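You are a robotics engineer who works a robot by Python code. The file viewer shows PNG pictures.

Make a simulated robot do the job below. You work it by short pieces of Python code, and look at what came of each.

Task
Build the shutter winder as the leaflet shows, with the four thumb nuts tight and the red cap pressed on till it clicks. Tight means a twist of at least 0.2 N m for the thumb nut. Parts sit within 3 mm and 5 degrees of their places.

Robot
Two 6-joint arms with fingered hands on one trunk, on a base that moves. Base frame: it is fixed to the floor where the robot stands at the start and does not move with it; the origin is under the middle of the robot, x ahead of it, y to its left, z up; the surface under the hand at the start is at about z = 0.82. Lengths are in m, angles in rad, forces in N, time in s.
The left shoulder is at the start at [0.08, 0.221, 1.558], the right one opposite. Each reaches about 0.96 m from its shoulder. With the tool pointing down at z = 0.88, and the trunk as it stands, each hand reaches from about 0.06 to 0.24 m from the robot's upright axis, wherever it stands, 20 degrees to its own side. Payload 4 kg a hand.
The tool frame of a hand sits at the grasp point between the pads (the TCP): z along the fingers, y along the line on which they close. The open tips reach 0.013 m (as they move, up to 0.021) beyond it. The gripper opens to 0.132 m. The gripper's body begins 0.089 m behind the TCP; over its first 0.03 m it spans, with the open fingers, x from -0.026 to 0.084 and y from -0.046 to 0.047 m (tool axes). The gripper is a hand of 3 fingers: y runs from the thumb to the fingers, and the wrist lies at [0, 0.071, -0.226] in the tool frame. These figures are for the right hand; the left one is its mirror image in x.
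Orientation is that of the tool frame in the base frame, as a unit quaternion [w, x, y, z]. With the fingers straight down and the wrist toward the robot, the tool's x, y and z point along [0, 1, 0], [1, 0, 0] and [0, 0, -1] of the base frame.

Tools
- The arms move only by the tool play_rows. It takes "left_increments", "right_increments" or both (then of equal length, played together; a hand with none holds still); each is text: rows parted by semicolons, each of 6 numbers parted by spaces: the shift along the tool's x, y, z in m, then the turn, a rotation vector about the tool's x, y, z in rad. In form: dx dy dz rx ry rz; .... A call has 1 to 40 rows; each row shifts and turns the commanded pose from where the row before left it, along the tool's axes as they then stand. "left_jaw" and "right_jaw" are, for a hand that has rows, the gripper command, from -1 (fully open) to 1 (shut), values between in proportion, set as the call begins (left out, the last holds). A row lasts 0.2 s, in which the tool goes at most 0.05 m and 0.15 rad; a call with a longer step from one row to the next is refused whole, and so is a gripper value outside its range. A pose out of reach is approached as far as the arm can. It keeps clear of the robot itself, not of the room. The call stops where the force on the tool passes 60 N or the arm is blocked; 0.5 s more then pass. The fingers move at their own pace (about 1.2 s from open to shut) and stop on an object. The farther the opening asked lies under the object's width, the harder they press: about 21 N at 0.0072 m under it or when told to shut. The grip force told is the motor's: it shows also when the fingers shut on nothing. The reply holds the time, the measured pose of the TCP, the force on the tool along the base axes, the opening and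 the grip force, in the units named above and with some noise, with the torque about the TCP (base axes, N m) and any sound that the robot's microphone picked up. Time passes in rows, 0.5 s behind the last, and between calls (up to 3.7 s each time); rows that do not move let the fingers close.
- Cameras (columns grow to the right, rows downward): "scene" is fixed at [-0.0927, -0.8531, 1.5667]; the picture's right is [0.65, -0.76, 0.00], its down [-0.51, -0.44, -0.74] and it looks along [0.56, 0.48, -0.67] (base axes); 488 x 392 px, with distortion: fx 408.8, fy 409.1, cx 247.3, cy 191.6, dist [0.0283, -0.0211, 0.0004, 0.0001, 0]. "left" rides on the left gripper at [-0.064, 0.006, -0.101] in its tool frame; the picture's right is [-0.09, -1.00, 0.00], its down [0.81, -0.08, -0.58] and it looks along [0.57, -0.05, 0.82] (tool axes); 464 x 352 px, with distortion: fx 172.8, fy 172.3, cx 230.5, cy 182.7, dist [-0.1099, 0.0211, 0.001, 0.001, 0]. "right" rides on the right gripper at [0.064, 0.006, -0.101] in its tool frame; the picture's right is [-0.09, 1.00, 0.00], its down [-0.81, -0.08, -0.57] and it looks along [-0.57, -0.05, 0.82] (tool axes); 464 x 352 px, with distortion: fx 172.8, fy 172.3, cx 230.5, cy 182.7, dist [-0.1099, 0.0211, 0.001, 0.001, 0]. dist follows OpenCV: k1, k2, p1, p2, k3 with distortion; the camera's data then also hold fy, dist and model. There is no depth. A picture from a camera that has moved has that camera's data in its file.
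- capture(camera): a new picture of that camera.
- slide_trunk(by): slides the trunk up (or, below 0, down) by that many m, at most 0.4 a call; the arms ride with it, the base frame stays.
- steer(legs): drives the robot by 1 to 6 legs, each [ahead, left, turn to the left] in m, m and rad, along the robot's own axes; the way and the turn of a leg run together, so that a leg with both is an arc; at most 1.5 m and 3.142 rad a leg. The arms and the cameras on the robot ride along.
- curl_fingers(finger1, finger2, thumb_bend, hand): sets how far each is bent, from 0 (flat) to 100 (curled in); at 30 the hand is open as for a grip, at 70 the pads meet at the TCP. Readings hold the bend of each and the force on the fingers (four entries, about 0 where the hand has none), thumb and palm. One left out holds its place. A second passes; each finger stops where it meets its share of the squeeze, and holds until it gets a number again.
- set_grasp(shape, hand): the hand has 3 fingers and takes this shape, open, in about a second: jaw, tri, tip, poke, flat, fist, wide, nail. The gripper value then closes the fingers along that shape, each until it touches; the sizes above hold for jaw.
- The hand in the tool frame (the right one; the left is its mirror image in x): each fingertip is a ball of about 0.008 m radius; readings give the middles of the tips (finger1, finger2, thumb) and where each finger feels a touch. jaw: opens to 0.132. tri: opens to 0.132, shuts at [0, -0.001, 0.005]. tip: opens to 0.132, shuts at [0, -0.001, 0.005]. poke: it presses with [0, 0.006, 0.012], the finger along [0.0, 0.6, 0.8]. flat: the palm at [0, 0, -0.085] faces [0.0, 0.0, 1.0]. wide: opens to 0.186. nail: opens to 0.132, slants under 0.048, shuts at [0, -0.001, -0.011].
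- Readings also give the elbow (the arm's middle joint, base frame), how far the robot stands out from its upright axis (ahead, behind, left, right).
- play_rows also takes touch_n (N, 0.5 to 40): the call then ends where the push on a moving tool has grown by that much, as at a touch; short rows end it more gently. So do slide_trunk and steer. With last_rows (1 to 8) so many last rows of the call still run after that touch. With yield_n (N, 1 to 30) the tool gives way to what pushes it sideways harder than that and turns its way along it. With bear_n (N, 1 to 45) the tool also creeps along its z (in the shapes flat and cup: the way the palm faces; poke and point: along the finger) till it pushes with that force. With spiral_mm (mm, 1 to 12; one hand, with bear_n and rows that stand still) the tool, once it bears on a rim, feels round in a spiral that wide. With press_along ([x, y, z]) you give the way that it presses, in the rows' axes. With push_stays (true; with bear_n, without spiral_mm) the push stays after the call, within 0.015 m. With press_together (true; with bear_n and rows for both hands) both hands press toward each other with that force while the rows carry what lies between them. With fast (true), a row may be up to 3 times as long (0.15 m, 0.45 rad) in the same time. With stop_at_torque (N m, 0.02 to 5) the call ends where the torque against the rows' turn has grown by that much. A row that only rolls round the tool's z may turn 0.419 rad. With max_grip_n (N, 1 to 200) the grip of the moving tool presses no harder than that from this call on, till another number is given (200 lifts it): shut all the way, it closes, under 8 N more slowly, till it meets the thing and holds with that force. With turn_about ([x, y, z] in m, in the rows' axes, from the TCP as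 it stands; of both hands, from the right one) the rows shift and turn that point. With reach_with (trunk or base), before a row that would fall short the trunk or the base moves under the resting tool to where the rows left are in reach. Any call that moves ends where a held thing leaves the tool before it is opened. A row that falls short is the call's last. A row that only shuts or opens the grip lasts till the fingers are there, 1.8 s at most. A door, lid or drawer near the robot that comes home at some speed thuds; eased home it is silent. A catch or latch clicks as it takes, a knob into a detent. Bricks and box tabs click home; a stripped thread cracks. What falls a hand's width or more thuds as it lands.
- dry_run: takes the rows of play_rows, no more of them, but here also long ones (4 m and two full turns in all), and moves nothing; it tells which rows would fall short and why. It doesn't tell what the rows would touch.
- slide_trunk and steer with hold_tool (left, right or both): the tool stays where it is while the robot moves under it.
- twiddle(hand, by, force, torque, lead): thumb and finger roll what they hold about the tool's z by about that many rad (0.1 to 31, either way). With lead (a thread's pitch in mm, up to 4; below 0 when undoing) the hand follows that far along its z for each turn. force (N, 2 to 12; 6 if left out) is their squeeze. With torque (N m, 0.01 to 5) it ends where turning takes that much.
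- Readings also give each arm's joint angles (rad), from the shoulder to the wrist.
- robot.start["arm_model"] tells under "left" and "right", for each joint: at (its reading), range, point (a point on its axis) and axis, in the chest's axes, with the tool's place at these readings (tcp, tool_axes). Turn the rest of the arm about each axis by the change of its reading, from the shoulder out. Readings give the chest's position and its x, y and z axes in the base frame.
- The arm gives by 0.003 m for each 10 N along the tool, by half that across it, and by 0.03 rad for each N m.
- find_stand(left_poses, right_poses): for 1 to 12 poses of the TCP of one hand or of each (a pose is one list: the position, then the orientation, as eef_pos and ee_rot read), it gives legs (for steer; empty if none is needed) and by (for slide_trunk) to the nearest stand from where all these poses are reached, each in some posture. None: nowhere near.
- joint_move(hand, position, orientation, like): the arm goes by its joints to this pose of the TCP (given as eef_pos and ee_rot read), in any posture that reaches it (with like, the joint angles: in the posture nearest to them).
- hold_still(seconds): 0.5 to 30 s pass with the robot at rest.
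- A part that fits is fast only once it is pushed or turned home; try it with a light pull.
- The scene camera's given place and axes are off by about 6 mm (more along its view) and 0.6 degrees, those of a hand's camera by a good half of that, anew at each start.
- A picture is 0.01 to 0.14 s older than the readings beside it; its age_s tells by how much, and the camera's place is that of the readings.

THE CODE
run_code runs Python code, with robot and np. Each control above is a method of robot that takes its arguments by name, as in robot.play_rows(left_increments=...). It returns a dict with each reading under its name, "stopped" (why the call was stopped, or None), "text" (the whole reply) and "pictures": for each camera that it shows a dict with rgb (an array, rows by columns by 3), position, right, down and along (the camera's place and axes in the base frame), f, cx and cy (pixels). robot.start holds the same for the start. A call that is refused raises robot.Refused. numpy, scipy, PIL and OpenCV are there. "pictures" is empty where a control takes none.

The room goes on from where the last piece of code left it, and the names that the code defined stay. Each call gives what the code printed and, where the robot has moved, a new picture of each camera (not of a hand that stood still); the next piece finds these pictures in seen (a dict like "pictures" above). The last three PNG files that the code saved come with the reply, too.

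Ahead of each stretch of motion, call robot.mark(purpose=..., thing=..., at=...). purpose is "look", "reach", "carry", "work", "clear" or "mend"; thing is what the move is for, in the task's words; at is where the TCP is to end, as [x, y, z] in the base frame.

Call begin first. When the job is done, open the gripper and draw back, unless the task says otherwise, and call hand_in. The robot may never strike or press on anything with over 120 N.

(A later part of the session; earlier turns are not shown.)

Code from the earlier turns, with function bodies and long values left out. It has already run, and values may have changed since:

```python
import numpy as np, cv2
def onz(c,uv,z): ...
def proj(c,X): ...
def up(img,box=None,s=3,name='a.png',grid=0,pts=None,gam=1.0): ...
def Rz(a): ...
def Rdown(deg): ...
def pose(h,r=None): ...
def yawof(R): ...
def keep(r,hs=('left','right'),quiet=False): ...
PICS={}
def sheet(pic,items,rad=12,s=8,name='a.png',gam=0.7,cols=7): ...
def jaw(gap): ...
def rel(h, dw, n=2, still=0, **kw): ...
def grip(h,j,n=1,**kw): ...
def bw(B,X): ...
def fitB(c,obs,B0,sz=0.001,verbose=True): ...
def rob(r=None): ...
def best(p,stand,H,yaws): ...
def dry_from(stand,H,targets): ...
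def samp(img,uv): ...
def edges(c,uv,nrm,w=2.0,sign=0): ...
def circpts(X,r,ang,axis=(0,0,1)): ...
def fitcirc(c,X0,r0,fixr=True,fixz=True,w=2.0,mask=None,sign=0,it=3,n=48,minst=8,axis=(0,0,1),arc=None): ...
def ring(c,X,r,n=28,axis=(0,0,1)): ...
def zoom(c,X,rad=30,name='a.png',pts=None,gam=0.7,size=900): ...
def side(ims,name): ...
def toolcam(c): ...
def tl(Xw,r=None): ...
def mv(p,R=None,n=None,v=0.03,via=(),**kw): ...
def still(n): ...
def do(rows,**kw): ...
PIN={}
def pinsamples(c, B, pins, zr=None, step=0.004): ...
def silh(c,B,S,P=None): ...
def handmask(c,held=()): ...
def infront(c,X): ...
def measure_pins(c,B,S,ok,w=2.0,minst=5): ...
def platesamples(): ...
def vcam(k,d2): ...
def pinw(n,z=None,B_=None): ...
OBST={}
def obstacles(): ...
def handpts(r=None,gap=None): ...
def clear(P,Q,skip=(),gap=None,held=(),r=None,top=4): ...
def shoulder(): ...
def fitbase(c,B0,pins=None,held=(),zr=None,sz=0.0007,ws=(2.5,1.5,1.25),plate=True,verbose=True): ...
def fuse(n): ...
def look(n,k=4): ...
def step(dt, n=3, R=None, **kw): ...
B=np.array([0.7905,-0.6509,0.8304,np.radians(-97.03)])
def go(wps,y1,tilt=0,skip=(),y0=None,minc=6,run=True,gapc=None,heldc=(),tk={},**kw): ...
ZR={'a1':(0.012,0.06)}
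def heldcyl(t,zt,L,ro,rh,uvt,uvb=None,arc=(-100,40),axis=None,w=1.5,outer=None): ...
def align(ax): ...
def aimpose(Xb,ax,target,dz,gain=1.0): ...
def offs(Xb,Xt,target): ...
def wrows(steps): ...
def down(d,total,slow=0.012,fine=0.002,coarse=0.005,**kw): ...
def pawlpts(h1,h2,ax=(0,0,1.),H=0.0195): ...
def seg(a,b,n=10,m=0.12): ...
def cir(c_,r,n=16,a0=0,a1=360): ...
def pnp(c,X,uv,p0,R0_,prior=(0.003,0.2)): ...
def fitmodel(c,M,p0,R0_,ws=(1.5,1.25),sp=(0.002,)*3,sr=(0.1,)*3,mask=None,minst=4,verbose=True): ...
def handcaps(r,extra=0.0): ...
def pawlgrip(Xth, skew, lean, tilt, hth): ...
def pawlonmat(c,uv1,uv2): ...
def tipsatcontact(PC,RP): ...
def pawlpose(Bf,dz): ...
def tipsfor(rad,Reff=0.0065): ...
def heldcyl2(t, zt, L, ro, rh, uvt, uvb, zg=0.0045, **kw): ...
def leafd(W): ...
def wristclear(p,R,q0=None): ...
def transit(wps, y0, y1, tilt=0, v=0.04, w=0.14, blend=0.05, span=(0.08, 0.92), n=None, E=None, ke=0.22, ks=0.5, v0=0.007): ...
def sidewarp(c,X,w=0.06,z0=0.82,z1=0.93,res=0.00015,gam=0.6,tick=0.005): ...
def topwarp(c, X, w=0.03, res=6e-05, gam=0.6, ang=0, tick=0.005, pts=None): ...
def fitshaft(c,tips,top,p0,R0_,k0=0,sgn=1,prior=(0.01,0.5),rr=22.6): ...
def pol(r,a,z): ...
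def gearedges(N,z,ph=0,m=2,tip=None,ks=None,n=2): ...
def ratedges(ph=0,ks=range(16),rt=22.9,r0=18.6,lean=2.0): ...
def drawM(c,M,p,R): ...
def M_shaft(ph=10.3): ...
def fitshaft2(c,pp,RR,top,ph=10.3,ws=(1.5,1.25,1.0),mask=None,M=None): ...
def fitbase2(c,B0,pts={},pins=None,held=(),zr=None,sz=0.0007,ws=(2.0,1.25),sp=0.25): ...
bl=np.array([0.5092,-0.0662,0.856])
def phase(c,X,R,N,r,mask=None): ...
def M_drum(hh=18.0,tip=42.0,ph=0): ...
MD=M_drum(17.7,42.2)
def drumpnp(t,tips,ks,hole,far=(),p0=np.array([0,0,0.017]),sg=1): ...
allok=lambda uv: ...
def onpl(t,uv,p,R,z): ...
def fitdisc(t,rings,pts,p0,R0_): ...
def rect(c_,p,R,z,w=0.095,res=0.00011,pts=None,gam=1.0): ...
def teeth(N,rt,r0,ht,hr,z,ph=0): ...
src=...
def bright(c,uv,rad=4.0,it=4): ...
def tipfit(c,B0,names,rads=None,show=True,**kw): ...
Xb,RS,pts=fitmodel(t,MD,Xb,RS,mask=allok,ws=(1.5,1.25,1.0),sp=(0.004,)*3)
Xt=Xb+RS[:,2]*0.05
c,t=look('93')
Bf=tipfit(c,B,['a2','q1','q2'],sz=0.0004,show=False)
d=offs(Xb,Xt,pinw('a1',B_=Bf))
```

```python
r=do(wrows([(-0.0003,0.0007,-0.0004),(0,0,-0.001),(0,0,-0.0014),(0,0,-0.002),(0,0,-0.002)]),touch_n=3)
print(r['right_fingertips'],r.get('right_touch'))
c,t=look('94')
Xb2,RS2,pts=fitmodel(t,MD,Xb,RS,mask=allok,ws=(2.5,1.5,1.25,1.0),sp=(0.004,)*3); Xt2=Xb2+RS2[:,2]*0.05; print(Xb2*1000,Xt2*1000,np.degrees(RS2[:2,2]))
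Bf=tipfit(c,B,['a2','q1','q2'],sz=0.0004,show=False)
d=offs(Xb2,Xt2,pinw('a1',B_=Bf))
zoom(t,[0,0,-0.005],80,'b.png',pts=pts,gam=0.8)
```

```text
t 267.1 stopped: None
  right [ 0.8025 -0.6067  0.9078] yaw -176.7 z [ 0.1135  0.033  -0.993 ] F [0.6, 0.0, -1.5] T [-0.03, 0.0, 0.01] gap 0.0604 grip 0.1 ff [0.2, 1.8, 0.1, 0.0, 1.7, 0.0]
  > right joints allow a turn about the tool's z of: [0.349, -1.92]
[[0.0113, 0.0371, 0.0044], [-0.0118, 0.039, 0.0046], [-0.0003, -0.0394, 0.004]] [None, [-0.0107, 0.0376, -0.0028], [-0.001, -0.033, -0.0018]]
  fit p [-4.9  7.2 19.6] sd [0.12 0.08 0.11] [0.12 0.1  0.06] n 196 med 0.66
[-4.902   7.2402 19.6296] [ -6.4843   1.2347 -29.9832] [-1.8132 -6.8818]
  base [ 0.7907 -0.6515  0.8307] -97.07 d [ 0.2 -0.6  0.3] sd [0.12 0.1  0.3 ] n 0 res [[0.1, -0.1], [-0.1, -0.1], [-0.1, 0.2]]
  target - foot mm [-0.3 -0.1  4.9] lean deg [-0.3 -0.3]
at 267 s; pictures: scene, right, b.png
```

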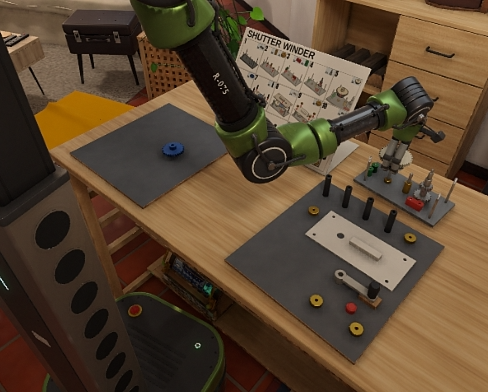

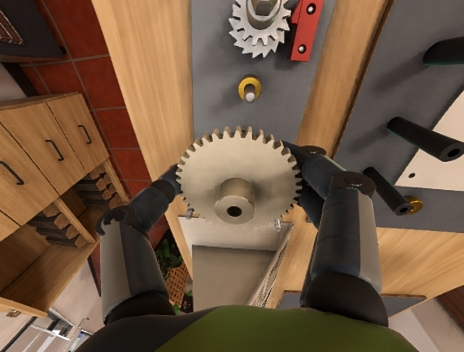

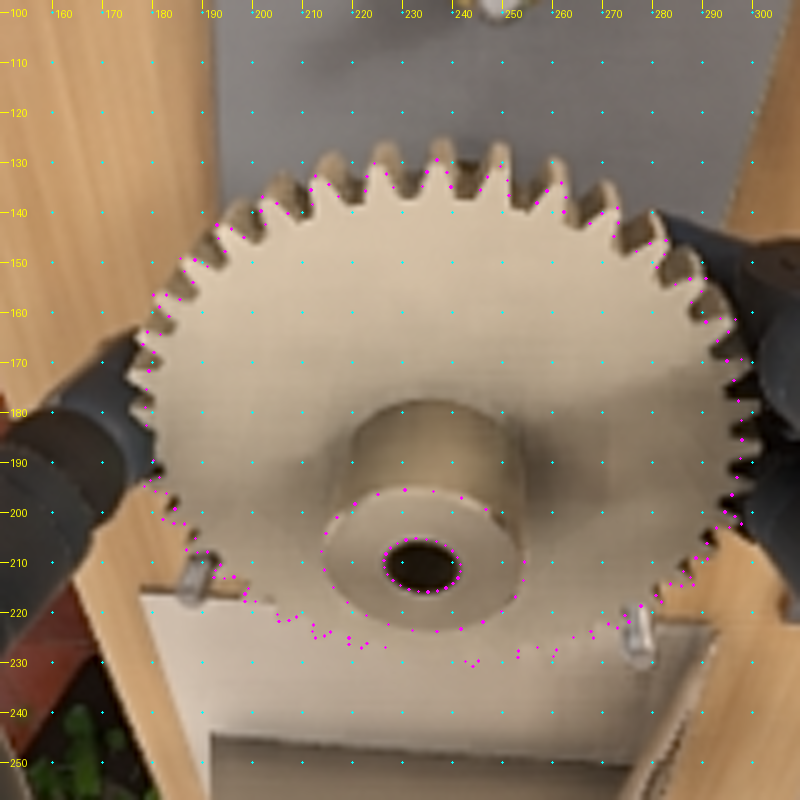

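```python
p,R=pose('right'); print(clear([p-[0,0,0.05]],[R],skip=('a1',)),clear([p-[0,0,0.05]],[R],skip=('a1',),gap=0.094))
r=do(wrows([(0,0,-s_) for s_ in (0.003,0.005,0.007,0.008,0.008,0.008,0.006,0.004)]),touch_n=3)
print(r['right_fingertips'],r.get('right_touch'))
c,t=look('95')
Xb2,RS2,pts=fitmodel(t,MD,Xb2,RS2,mask=allok,ws=(2.5,1.5,1.25,1.0),sp=(0.004,)*3); Xt2=Xb2+RS2[:,2]*0.05; print(Xb2*1000,Xt2*1000,np.degrees(RS2[:2,2]))
d=offs(Xb2,Xt2,pinw('a1',0.008))
zoom(t,[0,0,-0.005],80,'b.png',pts=pts,gam=0.8)
```

```text
[('table', 14.8), ('sh3', 16.7), ('w1', 17.6), ('w2', 23.9)] [('table', 12.7), ('sh3', 16.7), ('sh2', 24.9), ('s2', 29.4)]
t 269.6 stopped: None
  right [ 0.8014 -0.6066  0.8595] yaw -176.7 z [ 0.1135  0.033  -0.993 ] F [-0.2, 0.3, -1.2] T [0.02, -0.03, -0.02] gap 0.0604 grip 0.3 ff [0.3, 1.7, 0.0, 0.1, 1.4, 0.1]
  > right joints allow a turn about the tool's z of: [0.349, -2.443]
[[0.0113, 0.0371, 0.0044], [-0.0118, 0.039, 0.0046], [-0.0003, -0.0394, 0.004]] [None, [-0.0115, 0.0383, -0.0032], [-0.0013, -0.0329, -0.0025]]
  fit p [-4.9  7.1 19.3] sd [0.12 0.07 0.11] [0.1  0.09 0.05] n 214 med 0.69
[-4.8667  7.0614 19.3241] [ -6.3438   1.3889 -30.3311] [-1.6927 -6.5002]
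  target - foot mm [-0.1  0.4 -0.6] lean deg [ 0.1 -0.2]
at 270 s; pictures: scene, right, b.png
```

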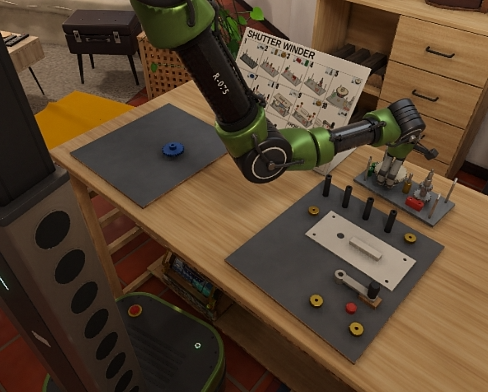

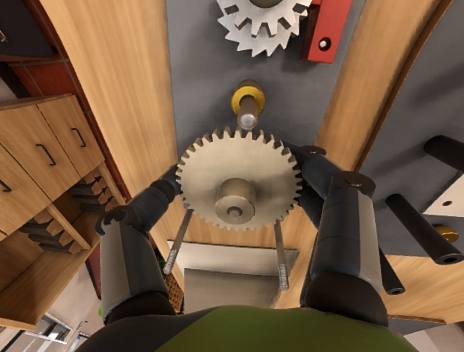

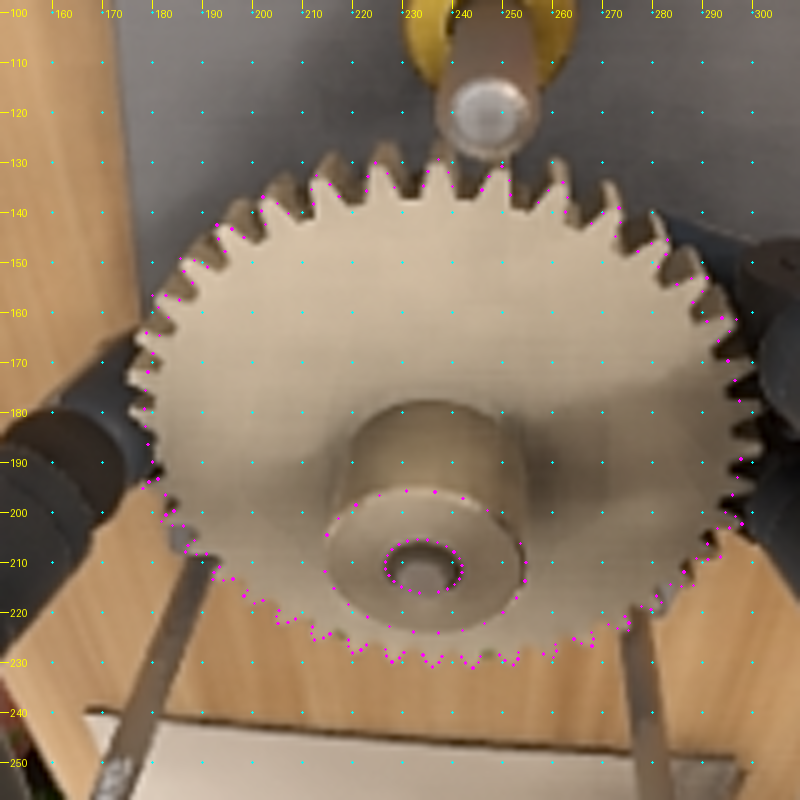

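```python
robot.mark(purpose='clear',thing='drum',at=[float(x) for x in pose('right')[0]+[0,0,0.09]])
r=grip('right',jaw(0.096),2)
c,t=look('96'); m=handmask(c)
Bf,_=fitbase(c,B,pins=['a2','s1','s2'],zr=dict(a2=(0.037,0.06),s1=(0.04,0.066),s2=(0.04,0.066)))
p,R=pose('right'); pq,RQ,pts=fitmodel(c,MD,p+R@Xb2,R@RS2,mask=m,ws=(2.5,1.5,1.25,1.0),sp=(0.004,)*3); print((pq-pinw('a1',0,Bf))*1000,np.degrees(RQ[:2,2]))
zoom(c,pq+[0,0,0.035],75,'b.png',pts=np.vstack([pts,ring(c,pinw('a1',B_=Bf),0.003,12)]),gam=0.8)
```

```text
t 270.9 stopped: None
  right [ 0.8014 -0.6065  0.8595] yaw -176.7 z [ 0.1135  0.033  -0.993 ] F [1.4, -0.1, 0.2] T [0.01, -0.01, 0.0] gap 0.097 grip 0.2 ff [0.0, 0.0, 0.0, 0.1, 0.0, 0.0]
  > right joints allow a turn about the tool's z of: [0.349, -2.443]
  base [ 0.7906 -0.651   0.8304] -97.0 d [ 0.1 -0.1 -0. ] sd [0.05 0.13 0.7 ] n 48 med 0.55
  fit p [ 796.7 -601.6  839. ] sd [0.07 0.12 0.11] [0.09 0.1  0.05] n 217 med 0.65
[ 0.0056 -0.158   8.5713] [-0.126  0.276]
at 271 s; pictures: scene, right, b.png
```

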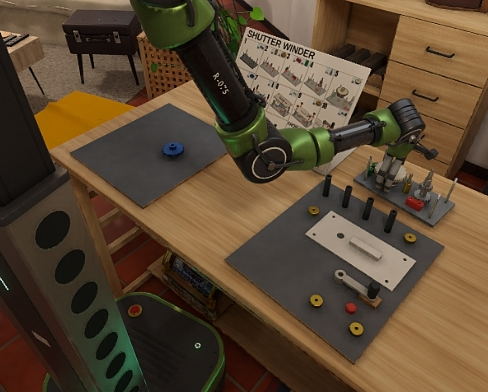

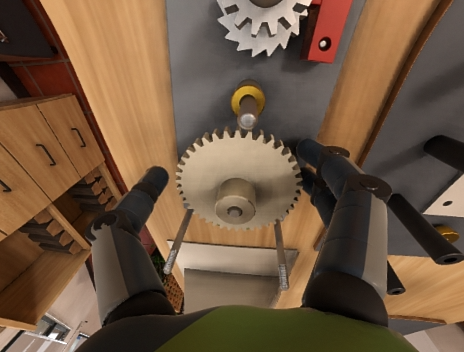

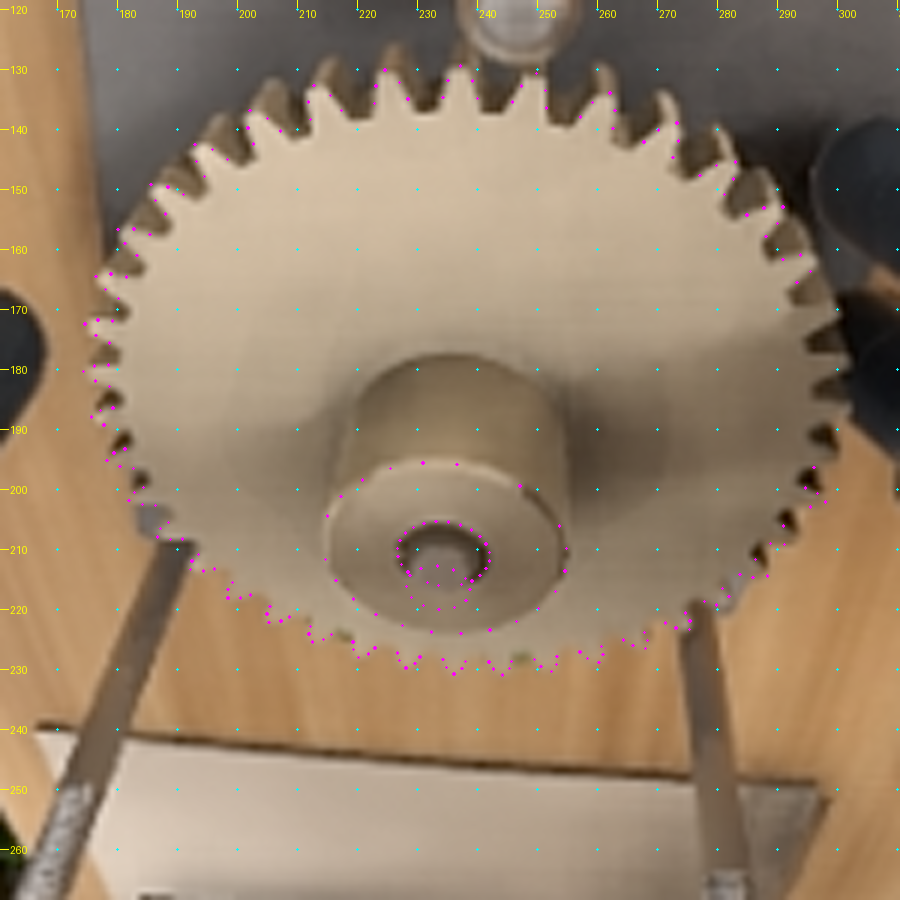

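```python
w_=pinw('a1'); OBST['dg']=(w_[0],w_[1],0.042,0.83,0.8715); OBST['dh']=(w_[0],w_[1],0.012,0.83,0.89)
p0,R0_=pose('right'); pe=np.r_[bl[:2],0.905]
wps=[(np.r_[p0[:2]-[0.004,0],0.945],0.02),(np.array([0.66,-0.48,0.95]),0.1),(pe+[0.005,-0.02,0.015],0.02),pe]
kw=dict(skip=('a1',),tk=dict(span=(0.12,0.9),v=0.046))
pl=go(wps,-82,run=False,**kw)
P_,Q_=pl['right']; print([clear([a],[b],skip=kw['skip'],top=1) for a,b in zip(P_[:8],Q_[:8])])
```

```text
clear [('dg', 0.2), ('table', 10.6), ('sh3', 16.8), ('sh2', 24.9), ('s2', 29.1)]
  check right rows 24 minmargin 0.39 endmargin 0.60 maxerr 0.0000 maxdq 0.16 q [-0.59 -0.01  0.    1.86  0.55 -1.4   2.26]
[[('dg', 0.2)], [('dg', 0.4)], [('dg', 1.5)], [('dg', 29.9)], [('s2', 34.8)], [('s1', 44.1)], [('p2', 40.0)], [('p1', 37.1)]]
at 271 s; pictures: none, as the robot has not moved
```

```python
robot.mark(purpose='reach',thing='blue gear',at=[float(bl[0]),float(bl[1]),0.8455])
r=go(wps,-82,minc=0,right_jaw=jaw(0.106),**kw)
r=keep(robot.set_grasp(shape='nail',hand='right'),('right',))
c,t=look('97'); m=handmask(c)
X,rr,inf=fitcirc(c,bl,0.0045,w=4); print(X,inf['rms'])
f0=np.r_[X[:2],0.8265]; ph=phase(c,f0+[0,0,0.019],np.eye(3),30,0.030,m)
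for hz in (18,19,20):
    MB=gearedges(30,hz,0,tip=32.2)+cir((0,0,30),4.5,24)+cir((0,0,30),9.9,24)
    pq,RQ,pts=fitmodel(c,MB,f0,Rz(np.radians(ph)),mask=m); print(hz,np.degrees(RQ[:2,2]))
zoom(c,pq+[0,0,0.02],50,'b.png',pts=pts,gam=0.7)
```

```text
clear [('dg', 0.2), ('table', 10.6), ('sh3', 16.8), ('sh2', 24.9), ('s2', 29.1)]
  check right rows 24 minmargin 0.39 endmargin 0.60 maxerr 0.0000 maxdq 0.16 q [-0.59 -0.01  0.    1.86  0.55 -1.4   2.26]
t 276.2 stopped: None
  right [ 0.5108 -0.0639  0.9077] yaw -82.2 z [-0.0021  0.0019 -1.    ] F [-0.4, -0.5, -0.1] T [0.0, 0.0, 0.0] gap 0.1068 grip 0.1 ff [0.1, 0.0, 0.0, 0.0, 0.0, 0.0]
  > right joints allow a turn about the tool's z of: [0.524, -0.873]
  err right [1.6 2.3 2.7] mm [ 0.1063  0.1223 -0.2042] deg
t 277.1 stopped: None
  right [ 0.5109 -0.0638  0.9074] yaw -82.2 z [-0.0021  0.0019 -1.    ] F [0.1, -0.2, 0.0] T [0.01, 0.02, 0.05] gap 0.1322 grip 0.0 ff [0.0, 0.0, 0.0, 0.0, 0.1, 0.1]
[ 0.508  -0.0665  0.856 ] 0.5
  fit p [507.5 -66.1 824.5] sd [0.2  0.12 0.35] [0.32 0.31 0.1 ] n 195 med 0.59
18 [0.6769 0.147 ]
  fit p [508.1 -66.1 824.3] sd [0.21 0.12 0.35] [0.32 0.31 0.1 ] n 197 med 0.56
19 [-0.2869  0.1499]
  fit p [508.5 -66.  823.9] sd [0.22 0.13 0.37] [0.32 0.32 0.1 ] n 198 med 0.63
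20 [-1.1487 -0.0112]
at 277 s; pictures: scene, right, b.png
```

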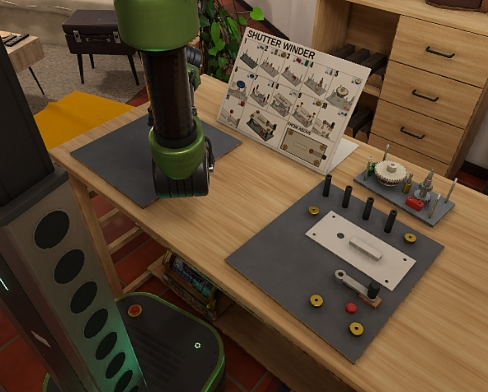

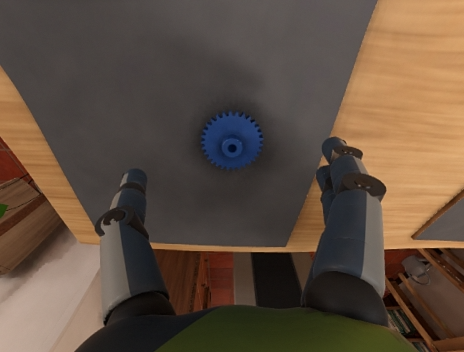

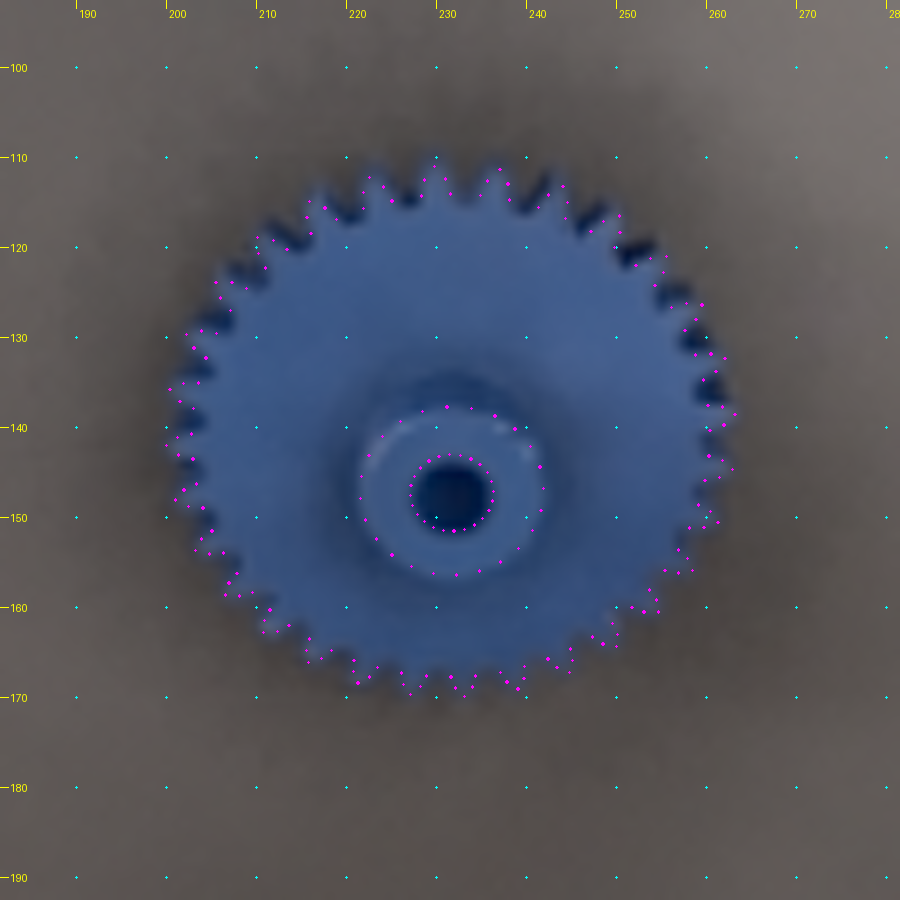

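```python
MB=gearedges(30,18.7,0,tip=32.1)+cir((0,0,30),4.5,24)+cir((0,0,30),9.9,24)
p,R=pose('right'); R=Rdown(-82)
pg=np.array([0.5088,-0.0662,0.8495])
r=mv(pg,R,n=7,right_jaw=jaw(0.031))
print(r['right_fingertips'])
c,t=look('98'); m=handmask(c)
pq,RQ,pts=fitmodel(c,MB,np.array([0.5088,-0.0662,0.826]),Rz(np.arctan2(RQ[1,0],RQ[0,0])),mask=m,ws=(2,1.25,1)); print(np.degrees(RQ[:2,2]),tl(pq+RQ[:,2]*0.0187)*1000)
zoom(c,pq+[0,0,0.02],60,'b.png',pts=pts,gam=0.7)
```

```text
check right rows 7 minmargin 0.61 endmargin 0.74 maxerr 0.0000 maxdq 0.03 q [-0.6  -0.03  0.    1.71  0.57 -1.26  2.17]
t 279.2 stopped: None
  right [ 0.51   -0.0668  0.8501] yaw -82.2 z [-0.0021  0.0019 -1.    ] F [0.3, 0.3, -0.2] T [0.03, 0.03, 0.01] gap 0.0306 grip 0.0 ff [0.0, 0.1, 0.0, 0.1, 0.1, 0.0]
  > right joints allow a turn about the tool's z of: [0.524, -1.222]
  err right [ 1.2 -0.6  0.6] mm [ 0.1063  0.1223 -0.2042] deg
[[0.0127, 0.0218, -0.0107], [-0.0126, 0.0229, -0.0112], [-0.0003, -0.0234, -0.0134]]
  fit p [509.6 -66.6 826.8] sd [0.21 0.11 0.24] [0.27 0.24 0.09] n 130 med 0.68
[-0.4173 -0.5779] [-0.8169 -0.1956  5.1727]
at 279 s; pictures: scene, right, b.png
```

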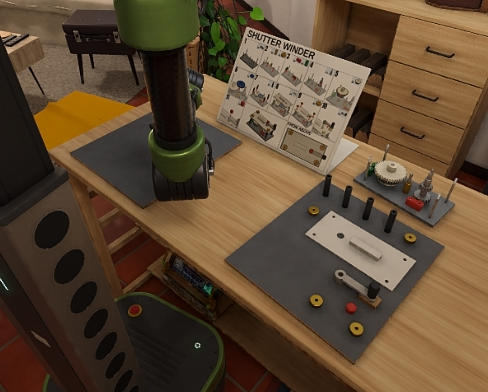

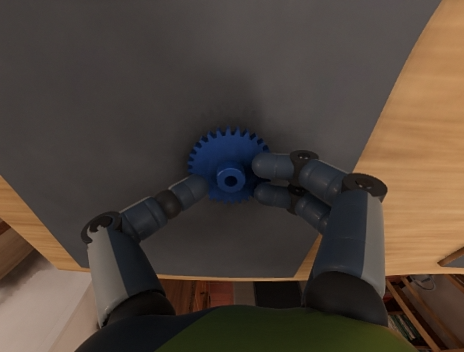

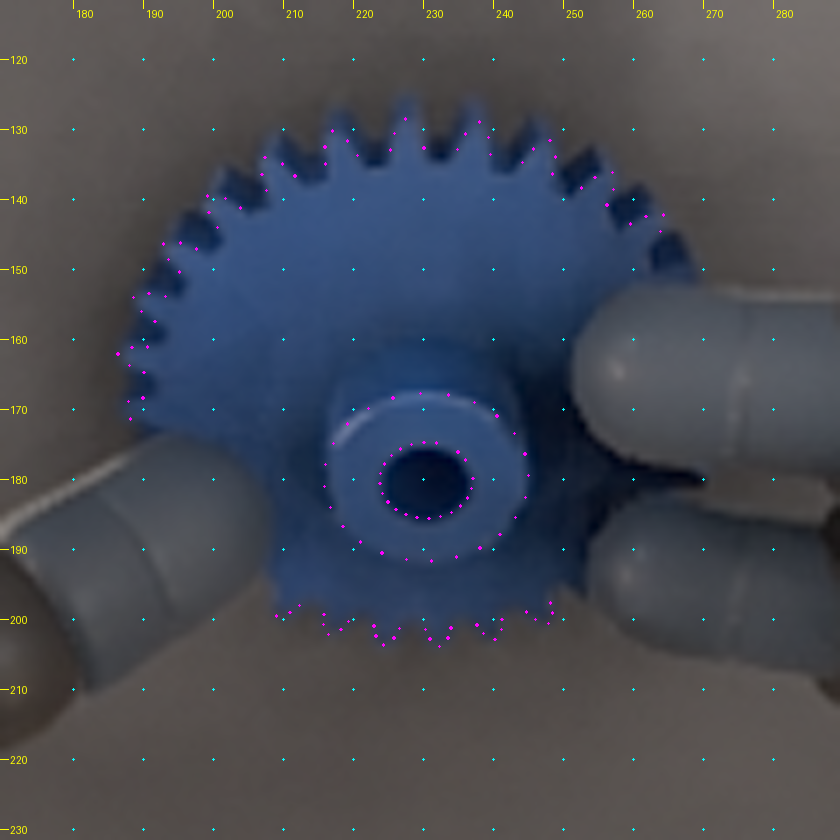

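```python
r=do('-0.0005 0 0.002 0 0 0; '+still(3),bear_n=2.5)
r=do(still(2),right_jaw=1,max_grip_n=6,bear_n=2.5)
print(r['right_fingertips'],r.get('right_touch'))
c,t=look('99'); zoom(t,[0,0,0],55,'a.png',gam=0.7)
```

```text
t 280.2 stopped: None
  right [ 0.5092 -0.0671  0.8449] yaw -82.2 z [-0.0021  0.0019 -1.    ] F [0.0, -0.5, 0.0] T [0.03, -0.02, 0.0] gap 0.0313 grip 0.0 ff [0.0, 0.0, 0.0, 0.1, 0.0, 0.0]
  > right joints allow a turn about the tool's z of: [0.524, -1.222]
t 282.3 stopped: None
  right [ 0.508  -0.0653  0.8451] yaw -82.2 z [-0.0021  0.0019 -1.    ] F [1.7, 1.1, 1.5] T [-0.03, -0.02, 0.04] gap 0.0121 grip 5.9 ff [3.2, 2.9, 0.0, 0.1, 6.4, 0.0]
  > right joints allow a turn about the tool's z of: [0.524, -1.222]
[[0.0118, 0.0138, -0.0116], [-0.012, 0.0145, -0.011], [-0.0001, -0.0148, -0.0135]] [[0.0049, 0.0093, -0.0061], [-0.0073, 0.0086, -0.0053], [0.0016, -0.0092, -0.0097]]
at 282 s; pictures: scene, right, a.png
```

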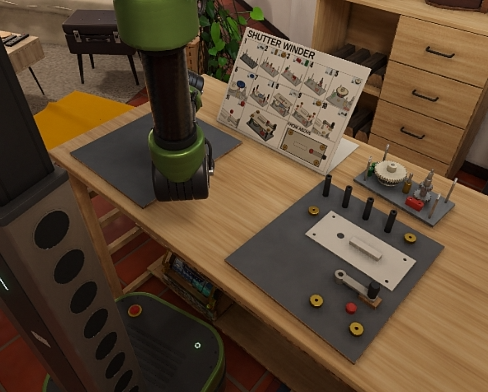

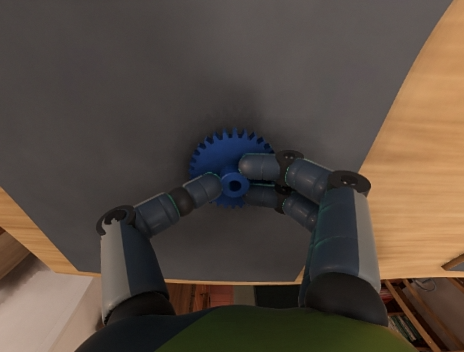

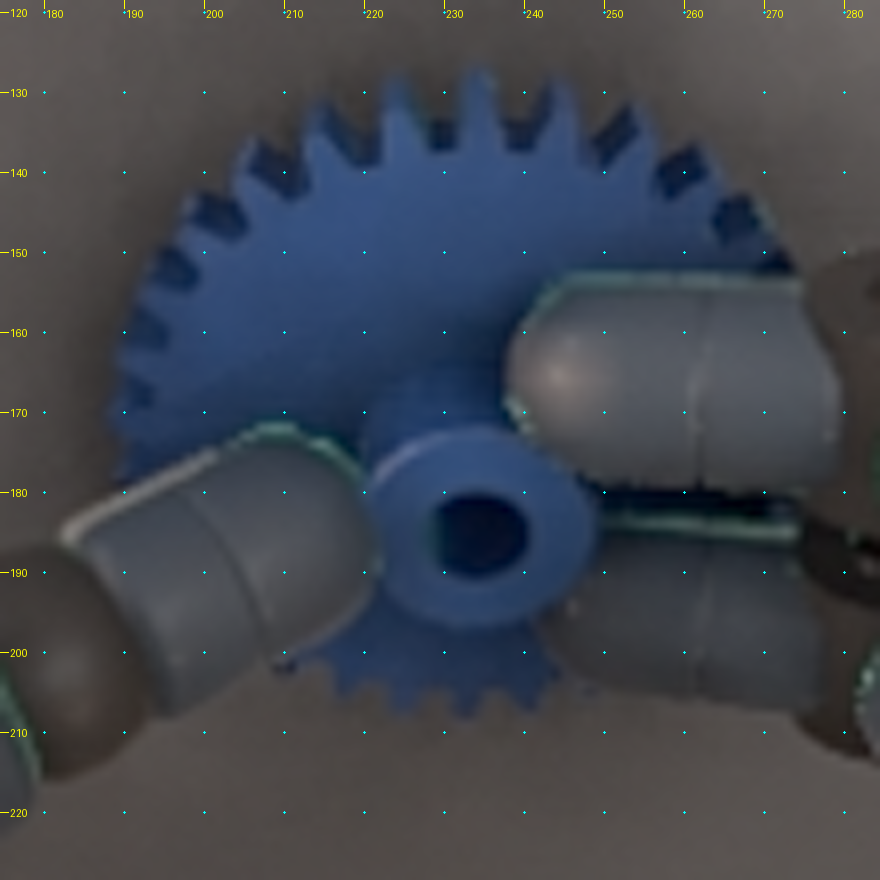

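```python
robot.mark(purpose='carry',thing='blue gear',at=[float(x) for x in pinw('a2',0.052)])
r=rel('right',[0,0,0.014],n=3)
print(r['right_fingertips'],r.get('right_touch'))
def fitgear(t,m,M,N,hz,H,hole,ztop,ax=(0,0,1.)):
    top=onz(t,hole,ztop); ax=np.array(ax)/np.linalg.norm(ax); ft=top+ax*H
    R0_=align(ax).T@np.diag([1,-1,-1.]); ph=phase(t,ft-ax*hz,R0_,N,N*0.001,m); R0_=R0_@Rz(np.radians(ph))
    Xb,RS,pts=fitmodel(t,M,ft,R0_,mask=m,ws=(2,1.5,1.25,1.0)); print(Xb*1000,(Xb+RS[:,2]*H)*1000,np.degrees(RS[:2,2])); return Xb,RS,pts
c9=fuse('99R'); fitgear(toolcam(c9),handmask(c9),MB,30,0.0187,0.030,(234.2,185.3),-0.0115)
c,t=look('100'); m=handmask(c)
side([up(PICS[n],(180,120,285,215),8,None,grid=10,gam=0.7) for n in('99R','100R')],'a.png')
```

```text
t 283.3 stopped: None
  right [ 0.5101 -0.0673  0.8572] yaw -82.2 z [-0.0023  0.0039 -1.    ] F [-0.1, -0.2, -0.2] T [0.0, 0.01, -0.01] gap 0.0118 grip 6.0 ff [2.1, 3.1, 0.0, 0.0, 5.4, 0.0]
  > right joints allow a turn about the tool's z of: [0.524, -1.222]
[[0.0118, 0.0138, -0.0116], [-0.012, 0.0145, -0.011], [-0.0001, -0.0148, -0.0135]] [[0.0063, 0.0095, -0.0088], [-0.0065, 0.0089, -0.0067], [0.0008, -0.0083, -0.0106]]
  fit p [-0.4  2.4 17.8] sd [0.22 0.14 0.24] [0.36 0.26 0.12] n 87 med 0.68
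[-0.4259  2.4316 17.844 ] [ -0.7989   2.0047 -12.1506] [-0.7123 -0.8152]
at 283 s; pictures: scene, right, a.png
```

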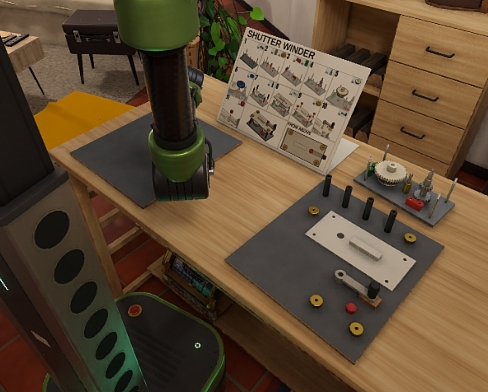

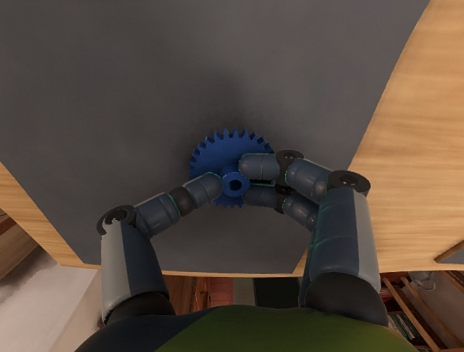

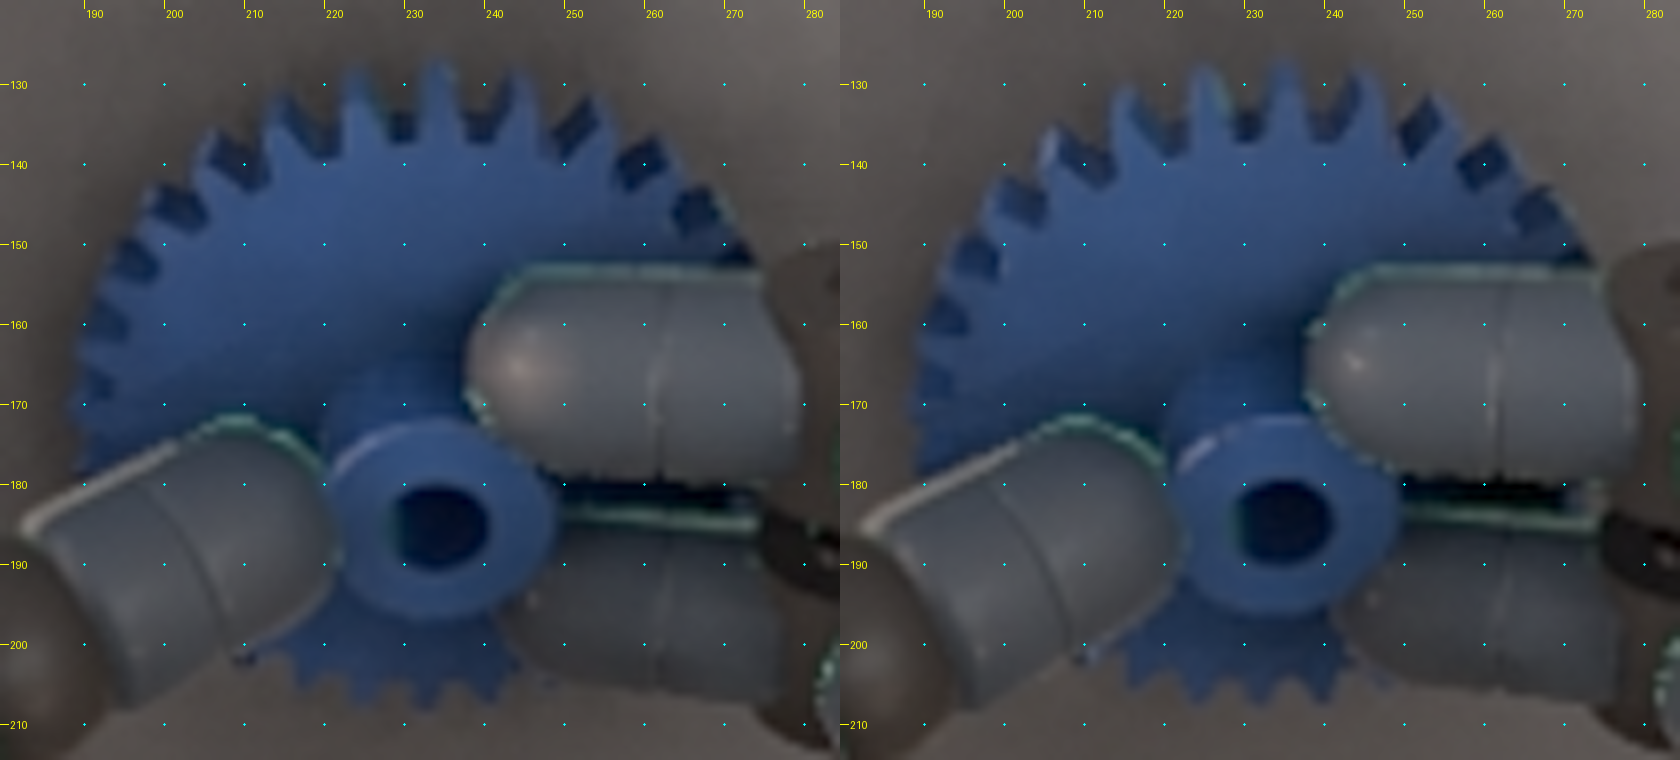

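```python
Xb,RS,pts=fitgear(t,m,MB,30,0.0187,0.030,(234.6,184.6),-0.011)
r=keep(robot.hold_still(seconds=1.5),('right',)); print(r['right_fingertips'],r.get('right_touch'))
c,t=look('101'); m=handmask(c)
Xb,RS,pts=fitgear(t,m,MB,30,0.0187,0.030,(234.6,184.6),-0.011)
side([up(PICS[n],(180,120,285,215),8,None,grid=10,gam=0.7) for n in('100R','101R')],'a.png')
```

```text
fit p [-0.1  1.9 17.9] sd [0.22 0.13 0.24] [0.35 0.23 0.1 ] n 86 med 0.48
[-0.0651  1.9013 17.9324] [ -0.4927   2.298  -12.0619] [-0.8167  0.7577]
t 284.8 stopped: None
  right [ 0.51   -0.0674  0.8572] yaw -82.2 z [-0.0021  0.0019 -1.    ] F [0.0, -0.2, -0.1] T [0.0, 0.03, 0.0] gap 0.0118 grip 6.3 ff [2.2, 3.2, 0.0, 0.0, 5.5, 0.0]
[[0.0118, 0.0138, -0.0116], [-0.012, 0.0145, -0.011], [-0.0001, -0.0148, -0.0135]] [[0.0059, 0.0084, -0.0077], [-0.007, 0.0086, -0.0057], [0.0009, -0.0083, -0.0104]]
  fit p [ 0.4  1.7 17.5] sd [0.23 0.13 0.26] [0.34 0.25 0.11] n 87 med 0.52
[ 0.4206  1.7014 17.4789] [ -0.1653   2.6263 -12.5012] [-1.1191  1.7664]
at 285 s; pictures: scene, a.png
```

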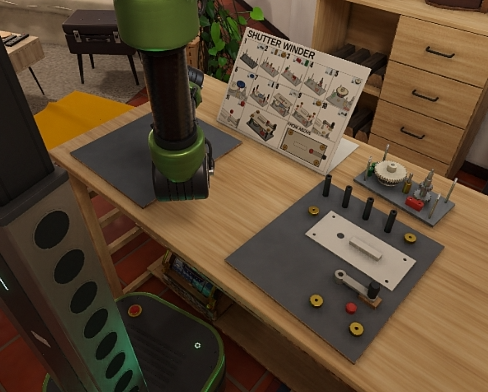

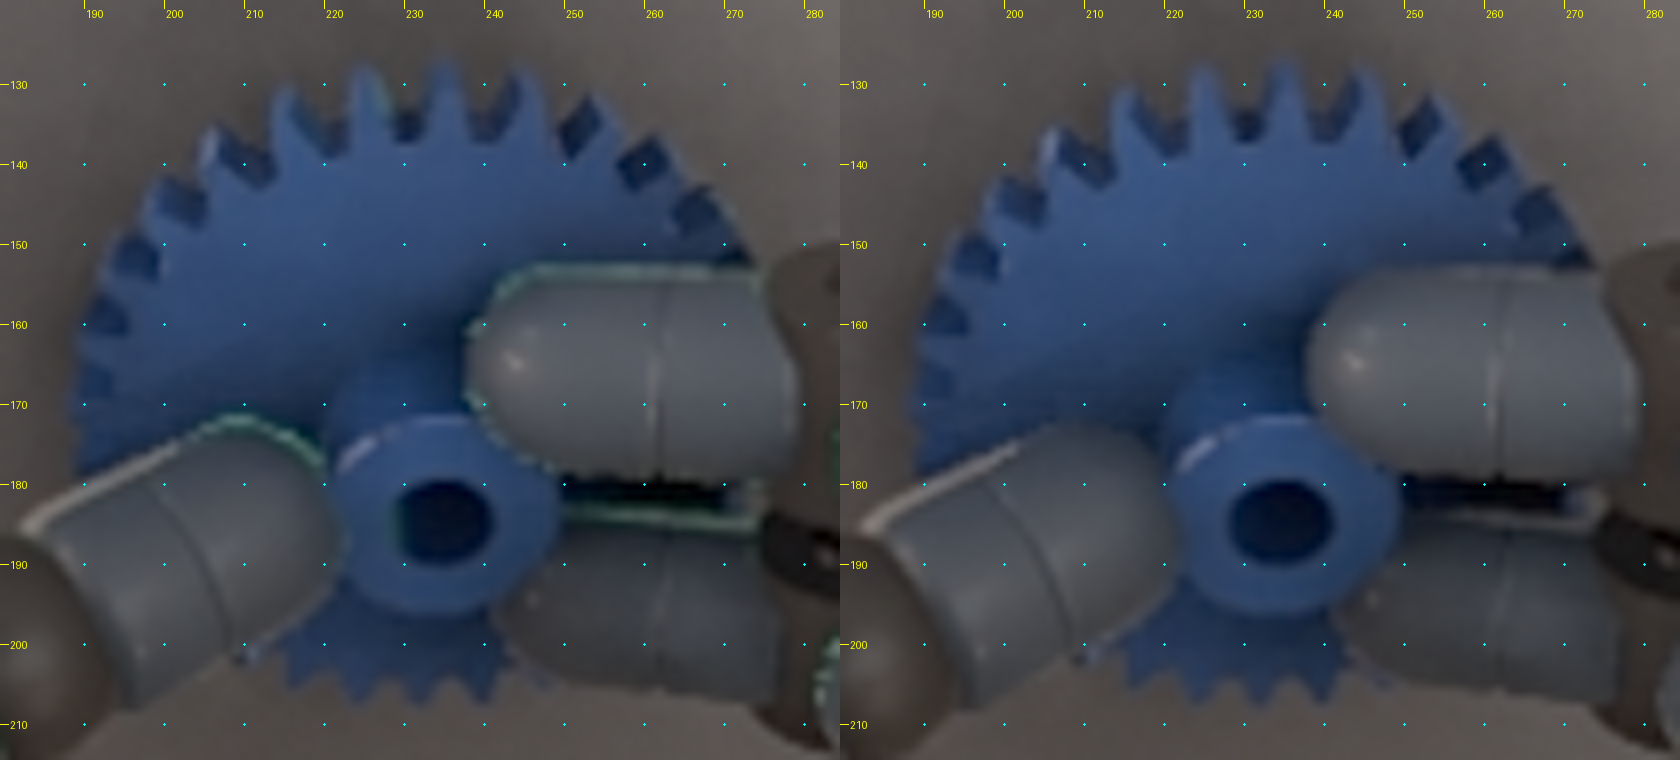

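```python
c93=fuse('93R'); B93=tipfit(c93,B,['a2','q1','q2'],sz=0.0004,show=False)
php=phase(c93,pinw('a3',0.052,B93),np.eye(3),14,0.0138,lambda uv:uv[:,1]>22); print('pinion phase',php%25.714)
th=np.degrees(B[3]); al=((php-(th+180))+12.857)%25.714-12.857; beta=-al*14/30+6
p0,R0_=pose('right'); Rw=R0_@RS; phb=np.degrees(np.arctan2(Rw[1,0],Rw[0,0])); y0=yawof(R0_)
yy=-176; yy+=((th+beta)-(phb+yy-y0)+6)%12-6; print('alpha',al,'yaw',yy)
Xt=Xb+RS[:,2]*0.03
E1=align(Xb-Xt); R=Rdown(yy)@E1; p=pinw('a2')+[0,0,0.007]-R@Xb
for k in ('blue','bluehub'): OBST.pop(k,None)
hc=[(Xb+[0.011*np.cos(a),0.011*np.sin(a),-0.005],0.005) for a in np.linspace(0,6.28,10)]+[(Xb+[0.028*np.cos(a),0.028*np.sin(a),-0.014],0.004) for a in np.linspace(0,6.28,24)]
wps=[(np.array([0.55,-0.2,0.868]),0.08),(np.array([0.66,-0.47,0.935]),0.08),(np.r_[p[0]-0.002,p[1]+0.004,0.935],0.012),p]
kw=dict(skip=('a2',),heldc=hc,tk=dict(span=(0.05,0.85),E=E1,v=0.032,ks=0.25,v0=0.005,ke=0.2))
r=go(wps,yy,minc=5,**kw)
print(r['right_fingertips'],r.get('right_touch'))
c,t=look('102'); m=handmask(c)
Xb,RS,pts=fitmodel(t,MB,Xb,RS,mask=m,ws=(2,1.5,1.25,1.0)); Xt=Xb+RS[:,2]*0.03; print(Xb*1000,Xt*1000,np.degrees(RS[:2,2]))
zoom(t,[0,0,0],55,'b.png',gam=0.7,pts=pts)
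up(c,None,2,'c.png')
```

```text
base [ 0.7907 -0.6518  0.8306] -97.07 d [ 0.2 -0.9  0.2] sd [0.13 0.11 0.31] n 0 res [[0.1, -0.0], [-0.1, -0.1], [-0.0, 0.1]]
pinion phase 24.46785861015115
alpha -7.074141389848847 yaw -170.59315600403414
  clear [('sh2', 6.1), ('sh3', 8.9), ('sh1', 10.3), ('table', 12.8), ('s1', 18.2)]
  check right rows 30 minmargin 0.42 endmargin 0.58 maxerr 0.0000 maxdq 0.09 q [ 0.71  0.45  0.    1.27  0.44 -1.22  2.42]
t 291.3 stopped: None
  right [ 0.7927 -0.6544  0.9194] yaw -170.2 z [-0.0299  0.0173 -0.9994] F [0.3, -0.8, -0.1] T [-0.03, 0.0, -0.03] gap 0.0117 grip 5.9 ff [2.1, 2.9, 0.0, 0.0, 4.9, 0.1]
  > right joints allow a turn about the tool's z of: [0.349, -1.92]
  err right [0.4931 0.0253 1.577 ] mm [ 0.1889 -0.2209  0.4051] deg
[[0.0118, 0.0138, -0.0116], [-0.012, 0.0145, -0.011], [-0.0001, -0.014, -0.0116]] [[0.0061, 0.0095, -0.0082], [-0.0074, 0.0082, -0.0065], [0.0007, -0.0086, -0.0104]]
  fit p [ 1.2  1.4 17.4] sd [0.26 0.13 0.29] [0.35 0.25 0.1 ] n 78 med 0.49
[ 1.1751  1.3945 17.3533] [  0.1792   2.4205 -12.6126] [-1.9021  1.9595]
at 291 s; pictures: scene, right, b.png, c.png
```

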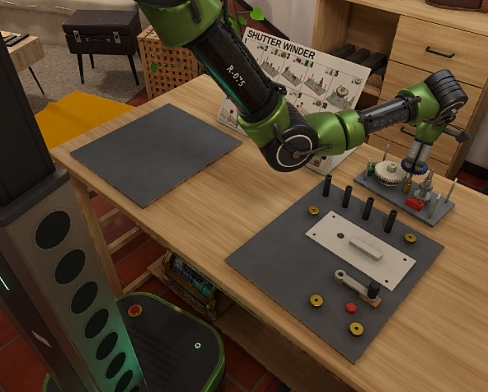

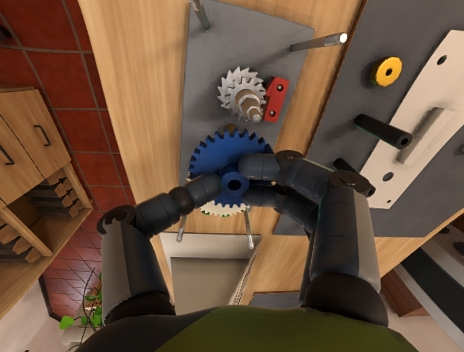

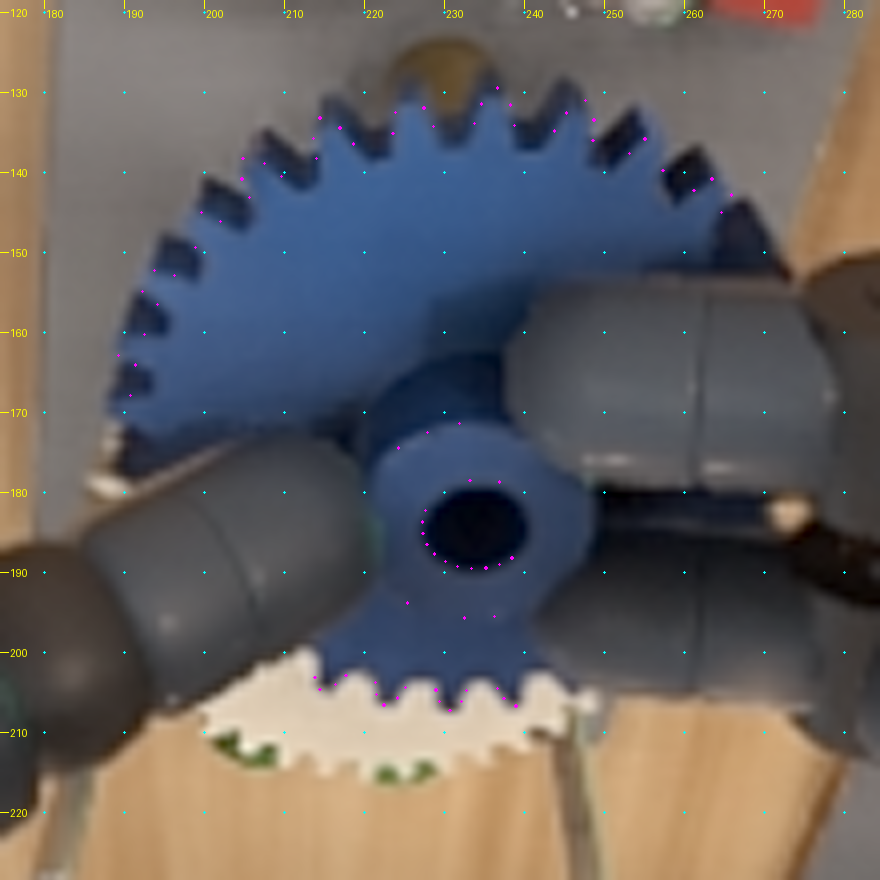

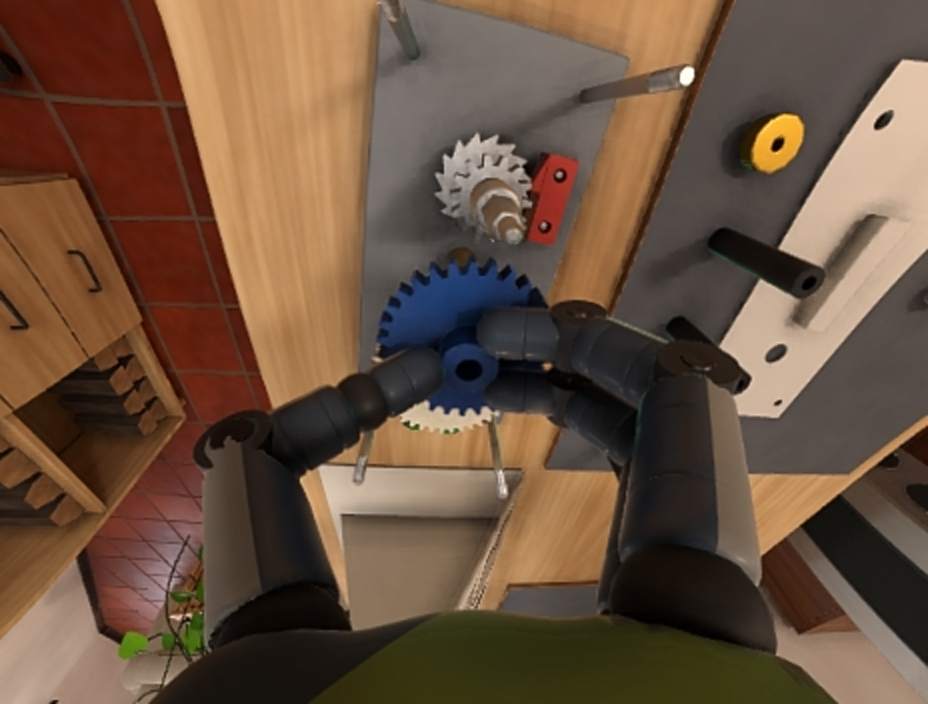

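```python
held=[((0,0,0.003),(0,0,0.004),0.034)]
ZR.update(s1=(0.045,0.066),s2=(0.045,0.066))
Bf=tipfit(c,B,['q1','q2','s4'],pins=['s1','s2','s3','s4'],held=held,zr=ZR,sz=0.0004,show=False)
cb=np.array([-0.0006,0,0.0008]); d=offs(Xb+cb,Xt+cb,pinw('a2',B_=Bf))
r=rel('right',d+[0,0,0.0028],n=2,still=1)
c,t=look('103'); m=handmask(c)
Xb,RS,pts=fitmodel(t,MB,Xb,RS,mask=m,ws=(1.5,1.25,1.0)); Xt=Xb+RS[:,2]*0.03; print(Xb*1000,Xt*1000,np.degrees(RS[:2,2]))
Bf=tipfit(c,B,['q1','q2','s4'],pins=['s1','s2','s3','s4'],held=held,zr=ZR,sz=0.0004)
d=offs(Xb+cb,Xt+cb,pinw('a2',B_=Bf))
```

```text
base [ 0.7908 -0.6506  0.8309] -96.97 d [0.3 0.3 0.5] sd [0.1  0.06 0.2 ] n 107 res [[-0.2, 0.2], [-0.0, 0.1], [-0.2, -0.1]]
  target - foot mm [-1.4 -0.2 -7. ] lean deg [ 0.5 -0.6]
t 292.3 stopped: None
  right [ 0.7922 -0.6536  0.9154] yaw -170.2 z [-0.0299  0.0173 -0.9994] F [-0.2, 0.0, 0.0] T [-0.06, 0.01, -0.02] gap 0.0117 grip 5.8 ff [2.1, 2.9, 0.0, 0.0, 4.9, 0.0]
  > right joints allow a turn about the tool's z of: [0.349, -1.745]
  fit p [-0.2  1.4 18.8] sd [0.29 0.14 0.33] [0.35 0.27 0.11] n 84 med 0.71
[-0.1973  1.3747 18.8324] [ -0.8096   2.2906 -11.1474] [-1.1695  1.7492]
  base [ 0.7903 -0.65    0.8318] -96.95 d [-0.2  0.9  1.4] sd [0.09 0.06 0.2 ] n 105 res [[-0.1, 0.2], [-0.1, 0.0], [-0.5, 0.0]]
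  target - foot mm [ 0.2 -1.6 -1.2] lean deg [0.2 0.1]
at 292 s; pictures: scene, right, a.png
```

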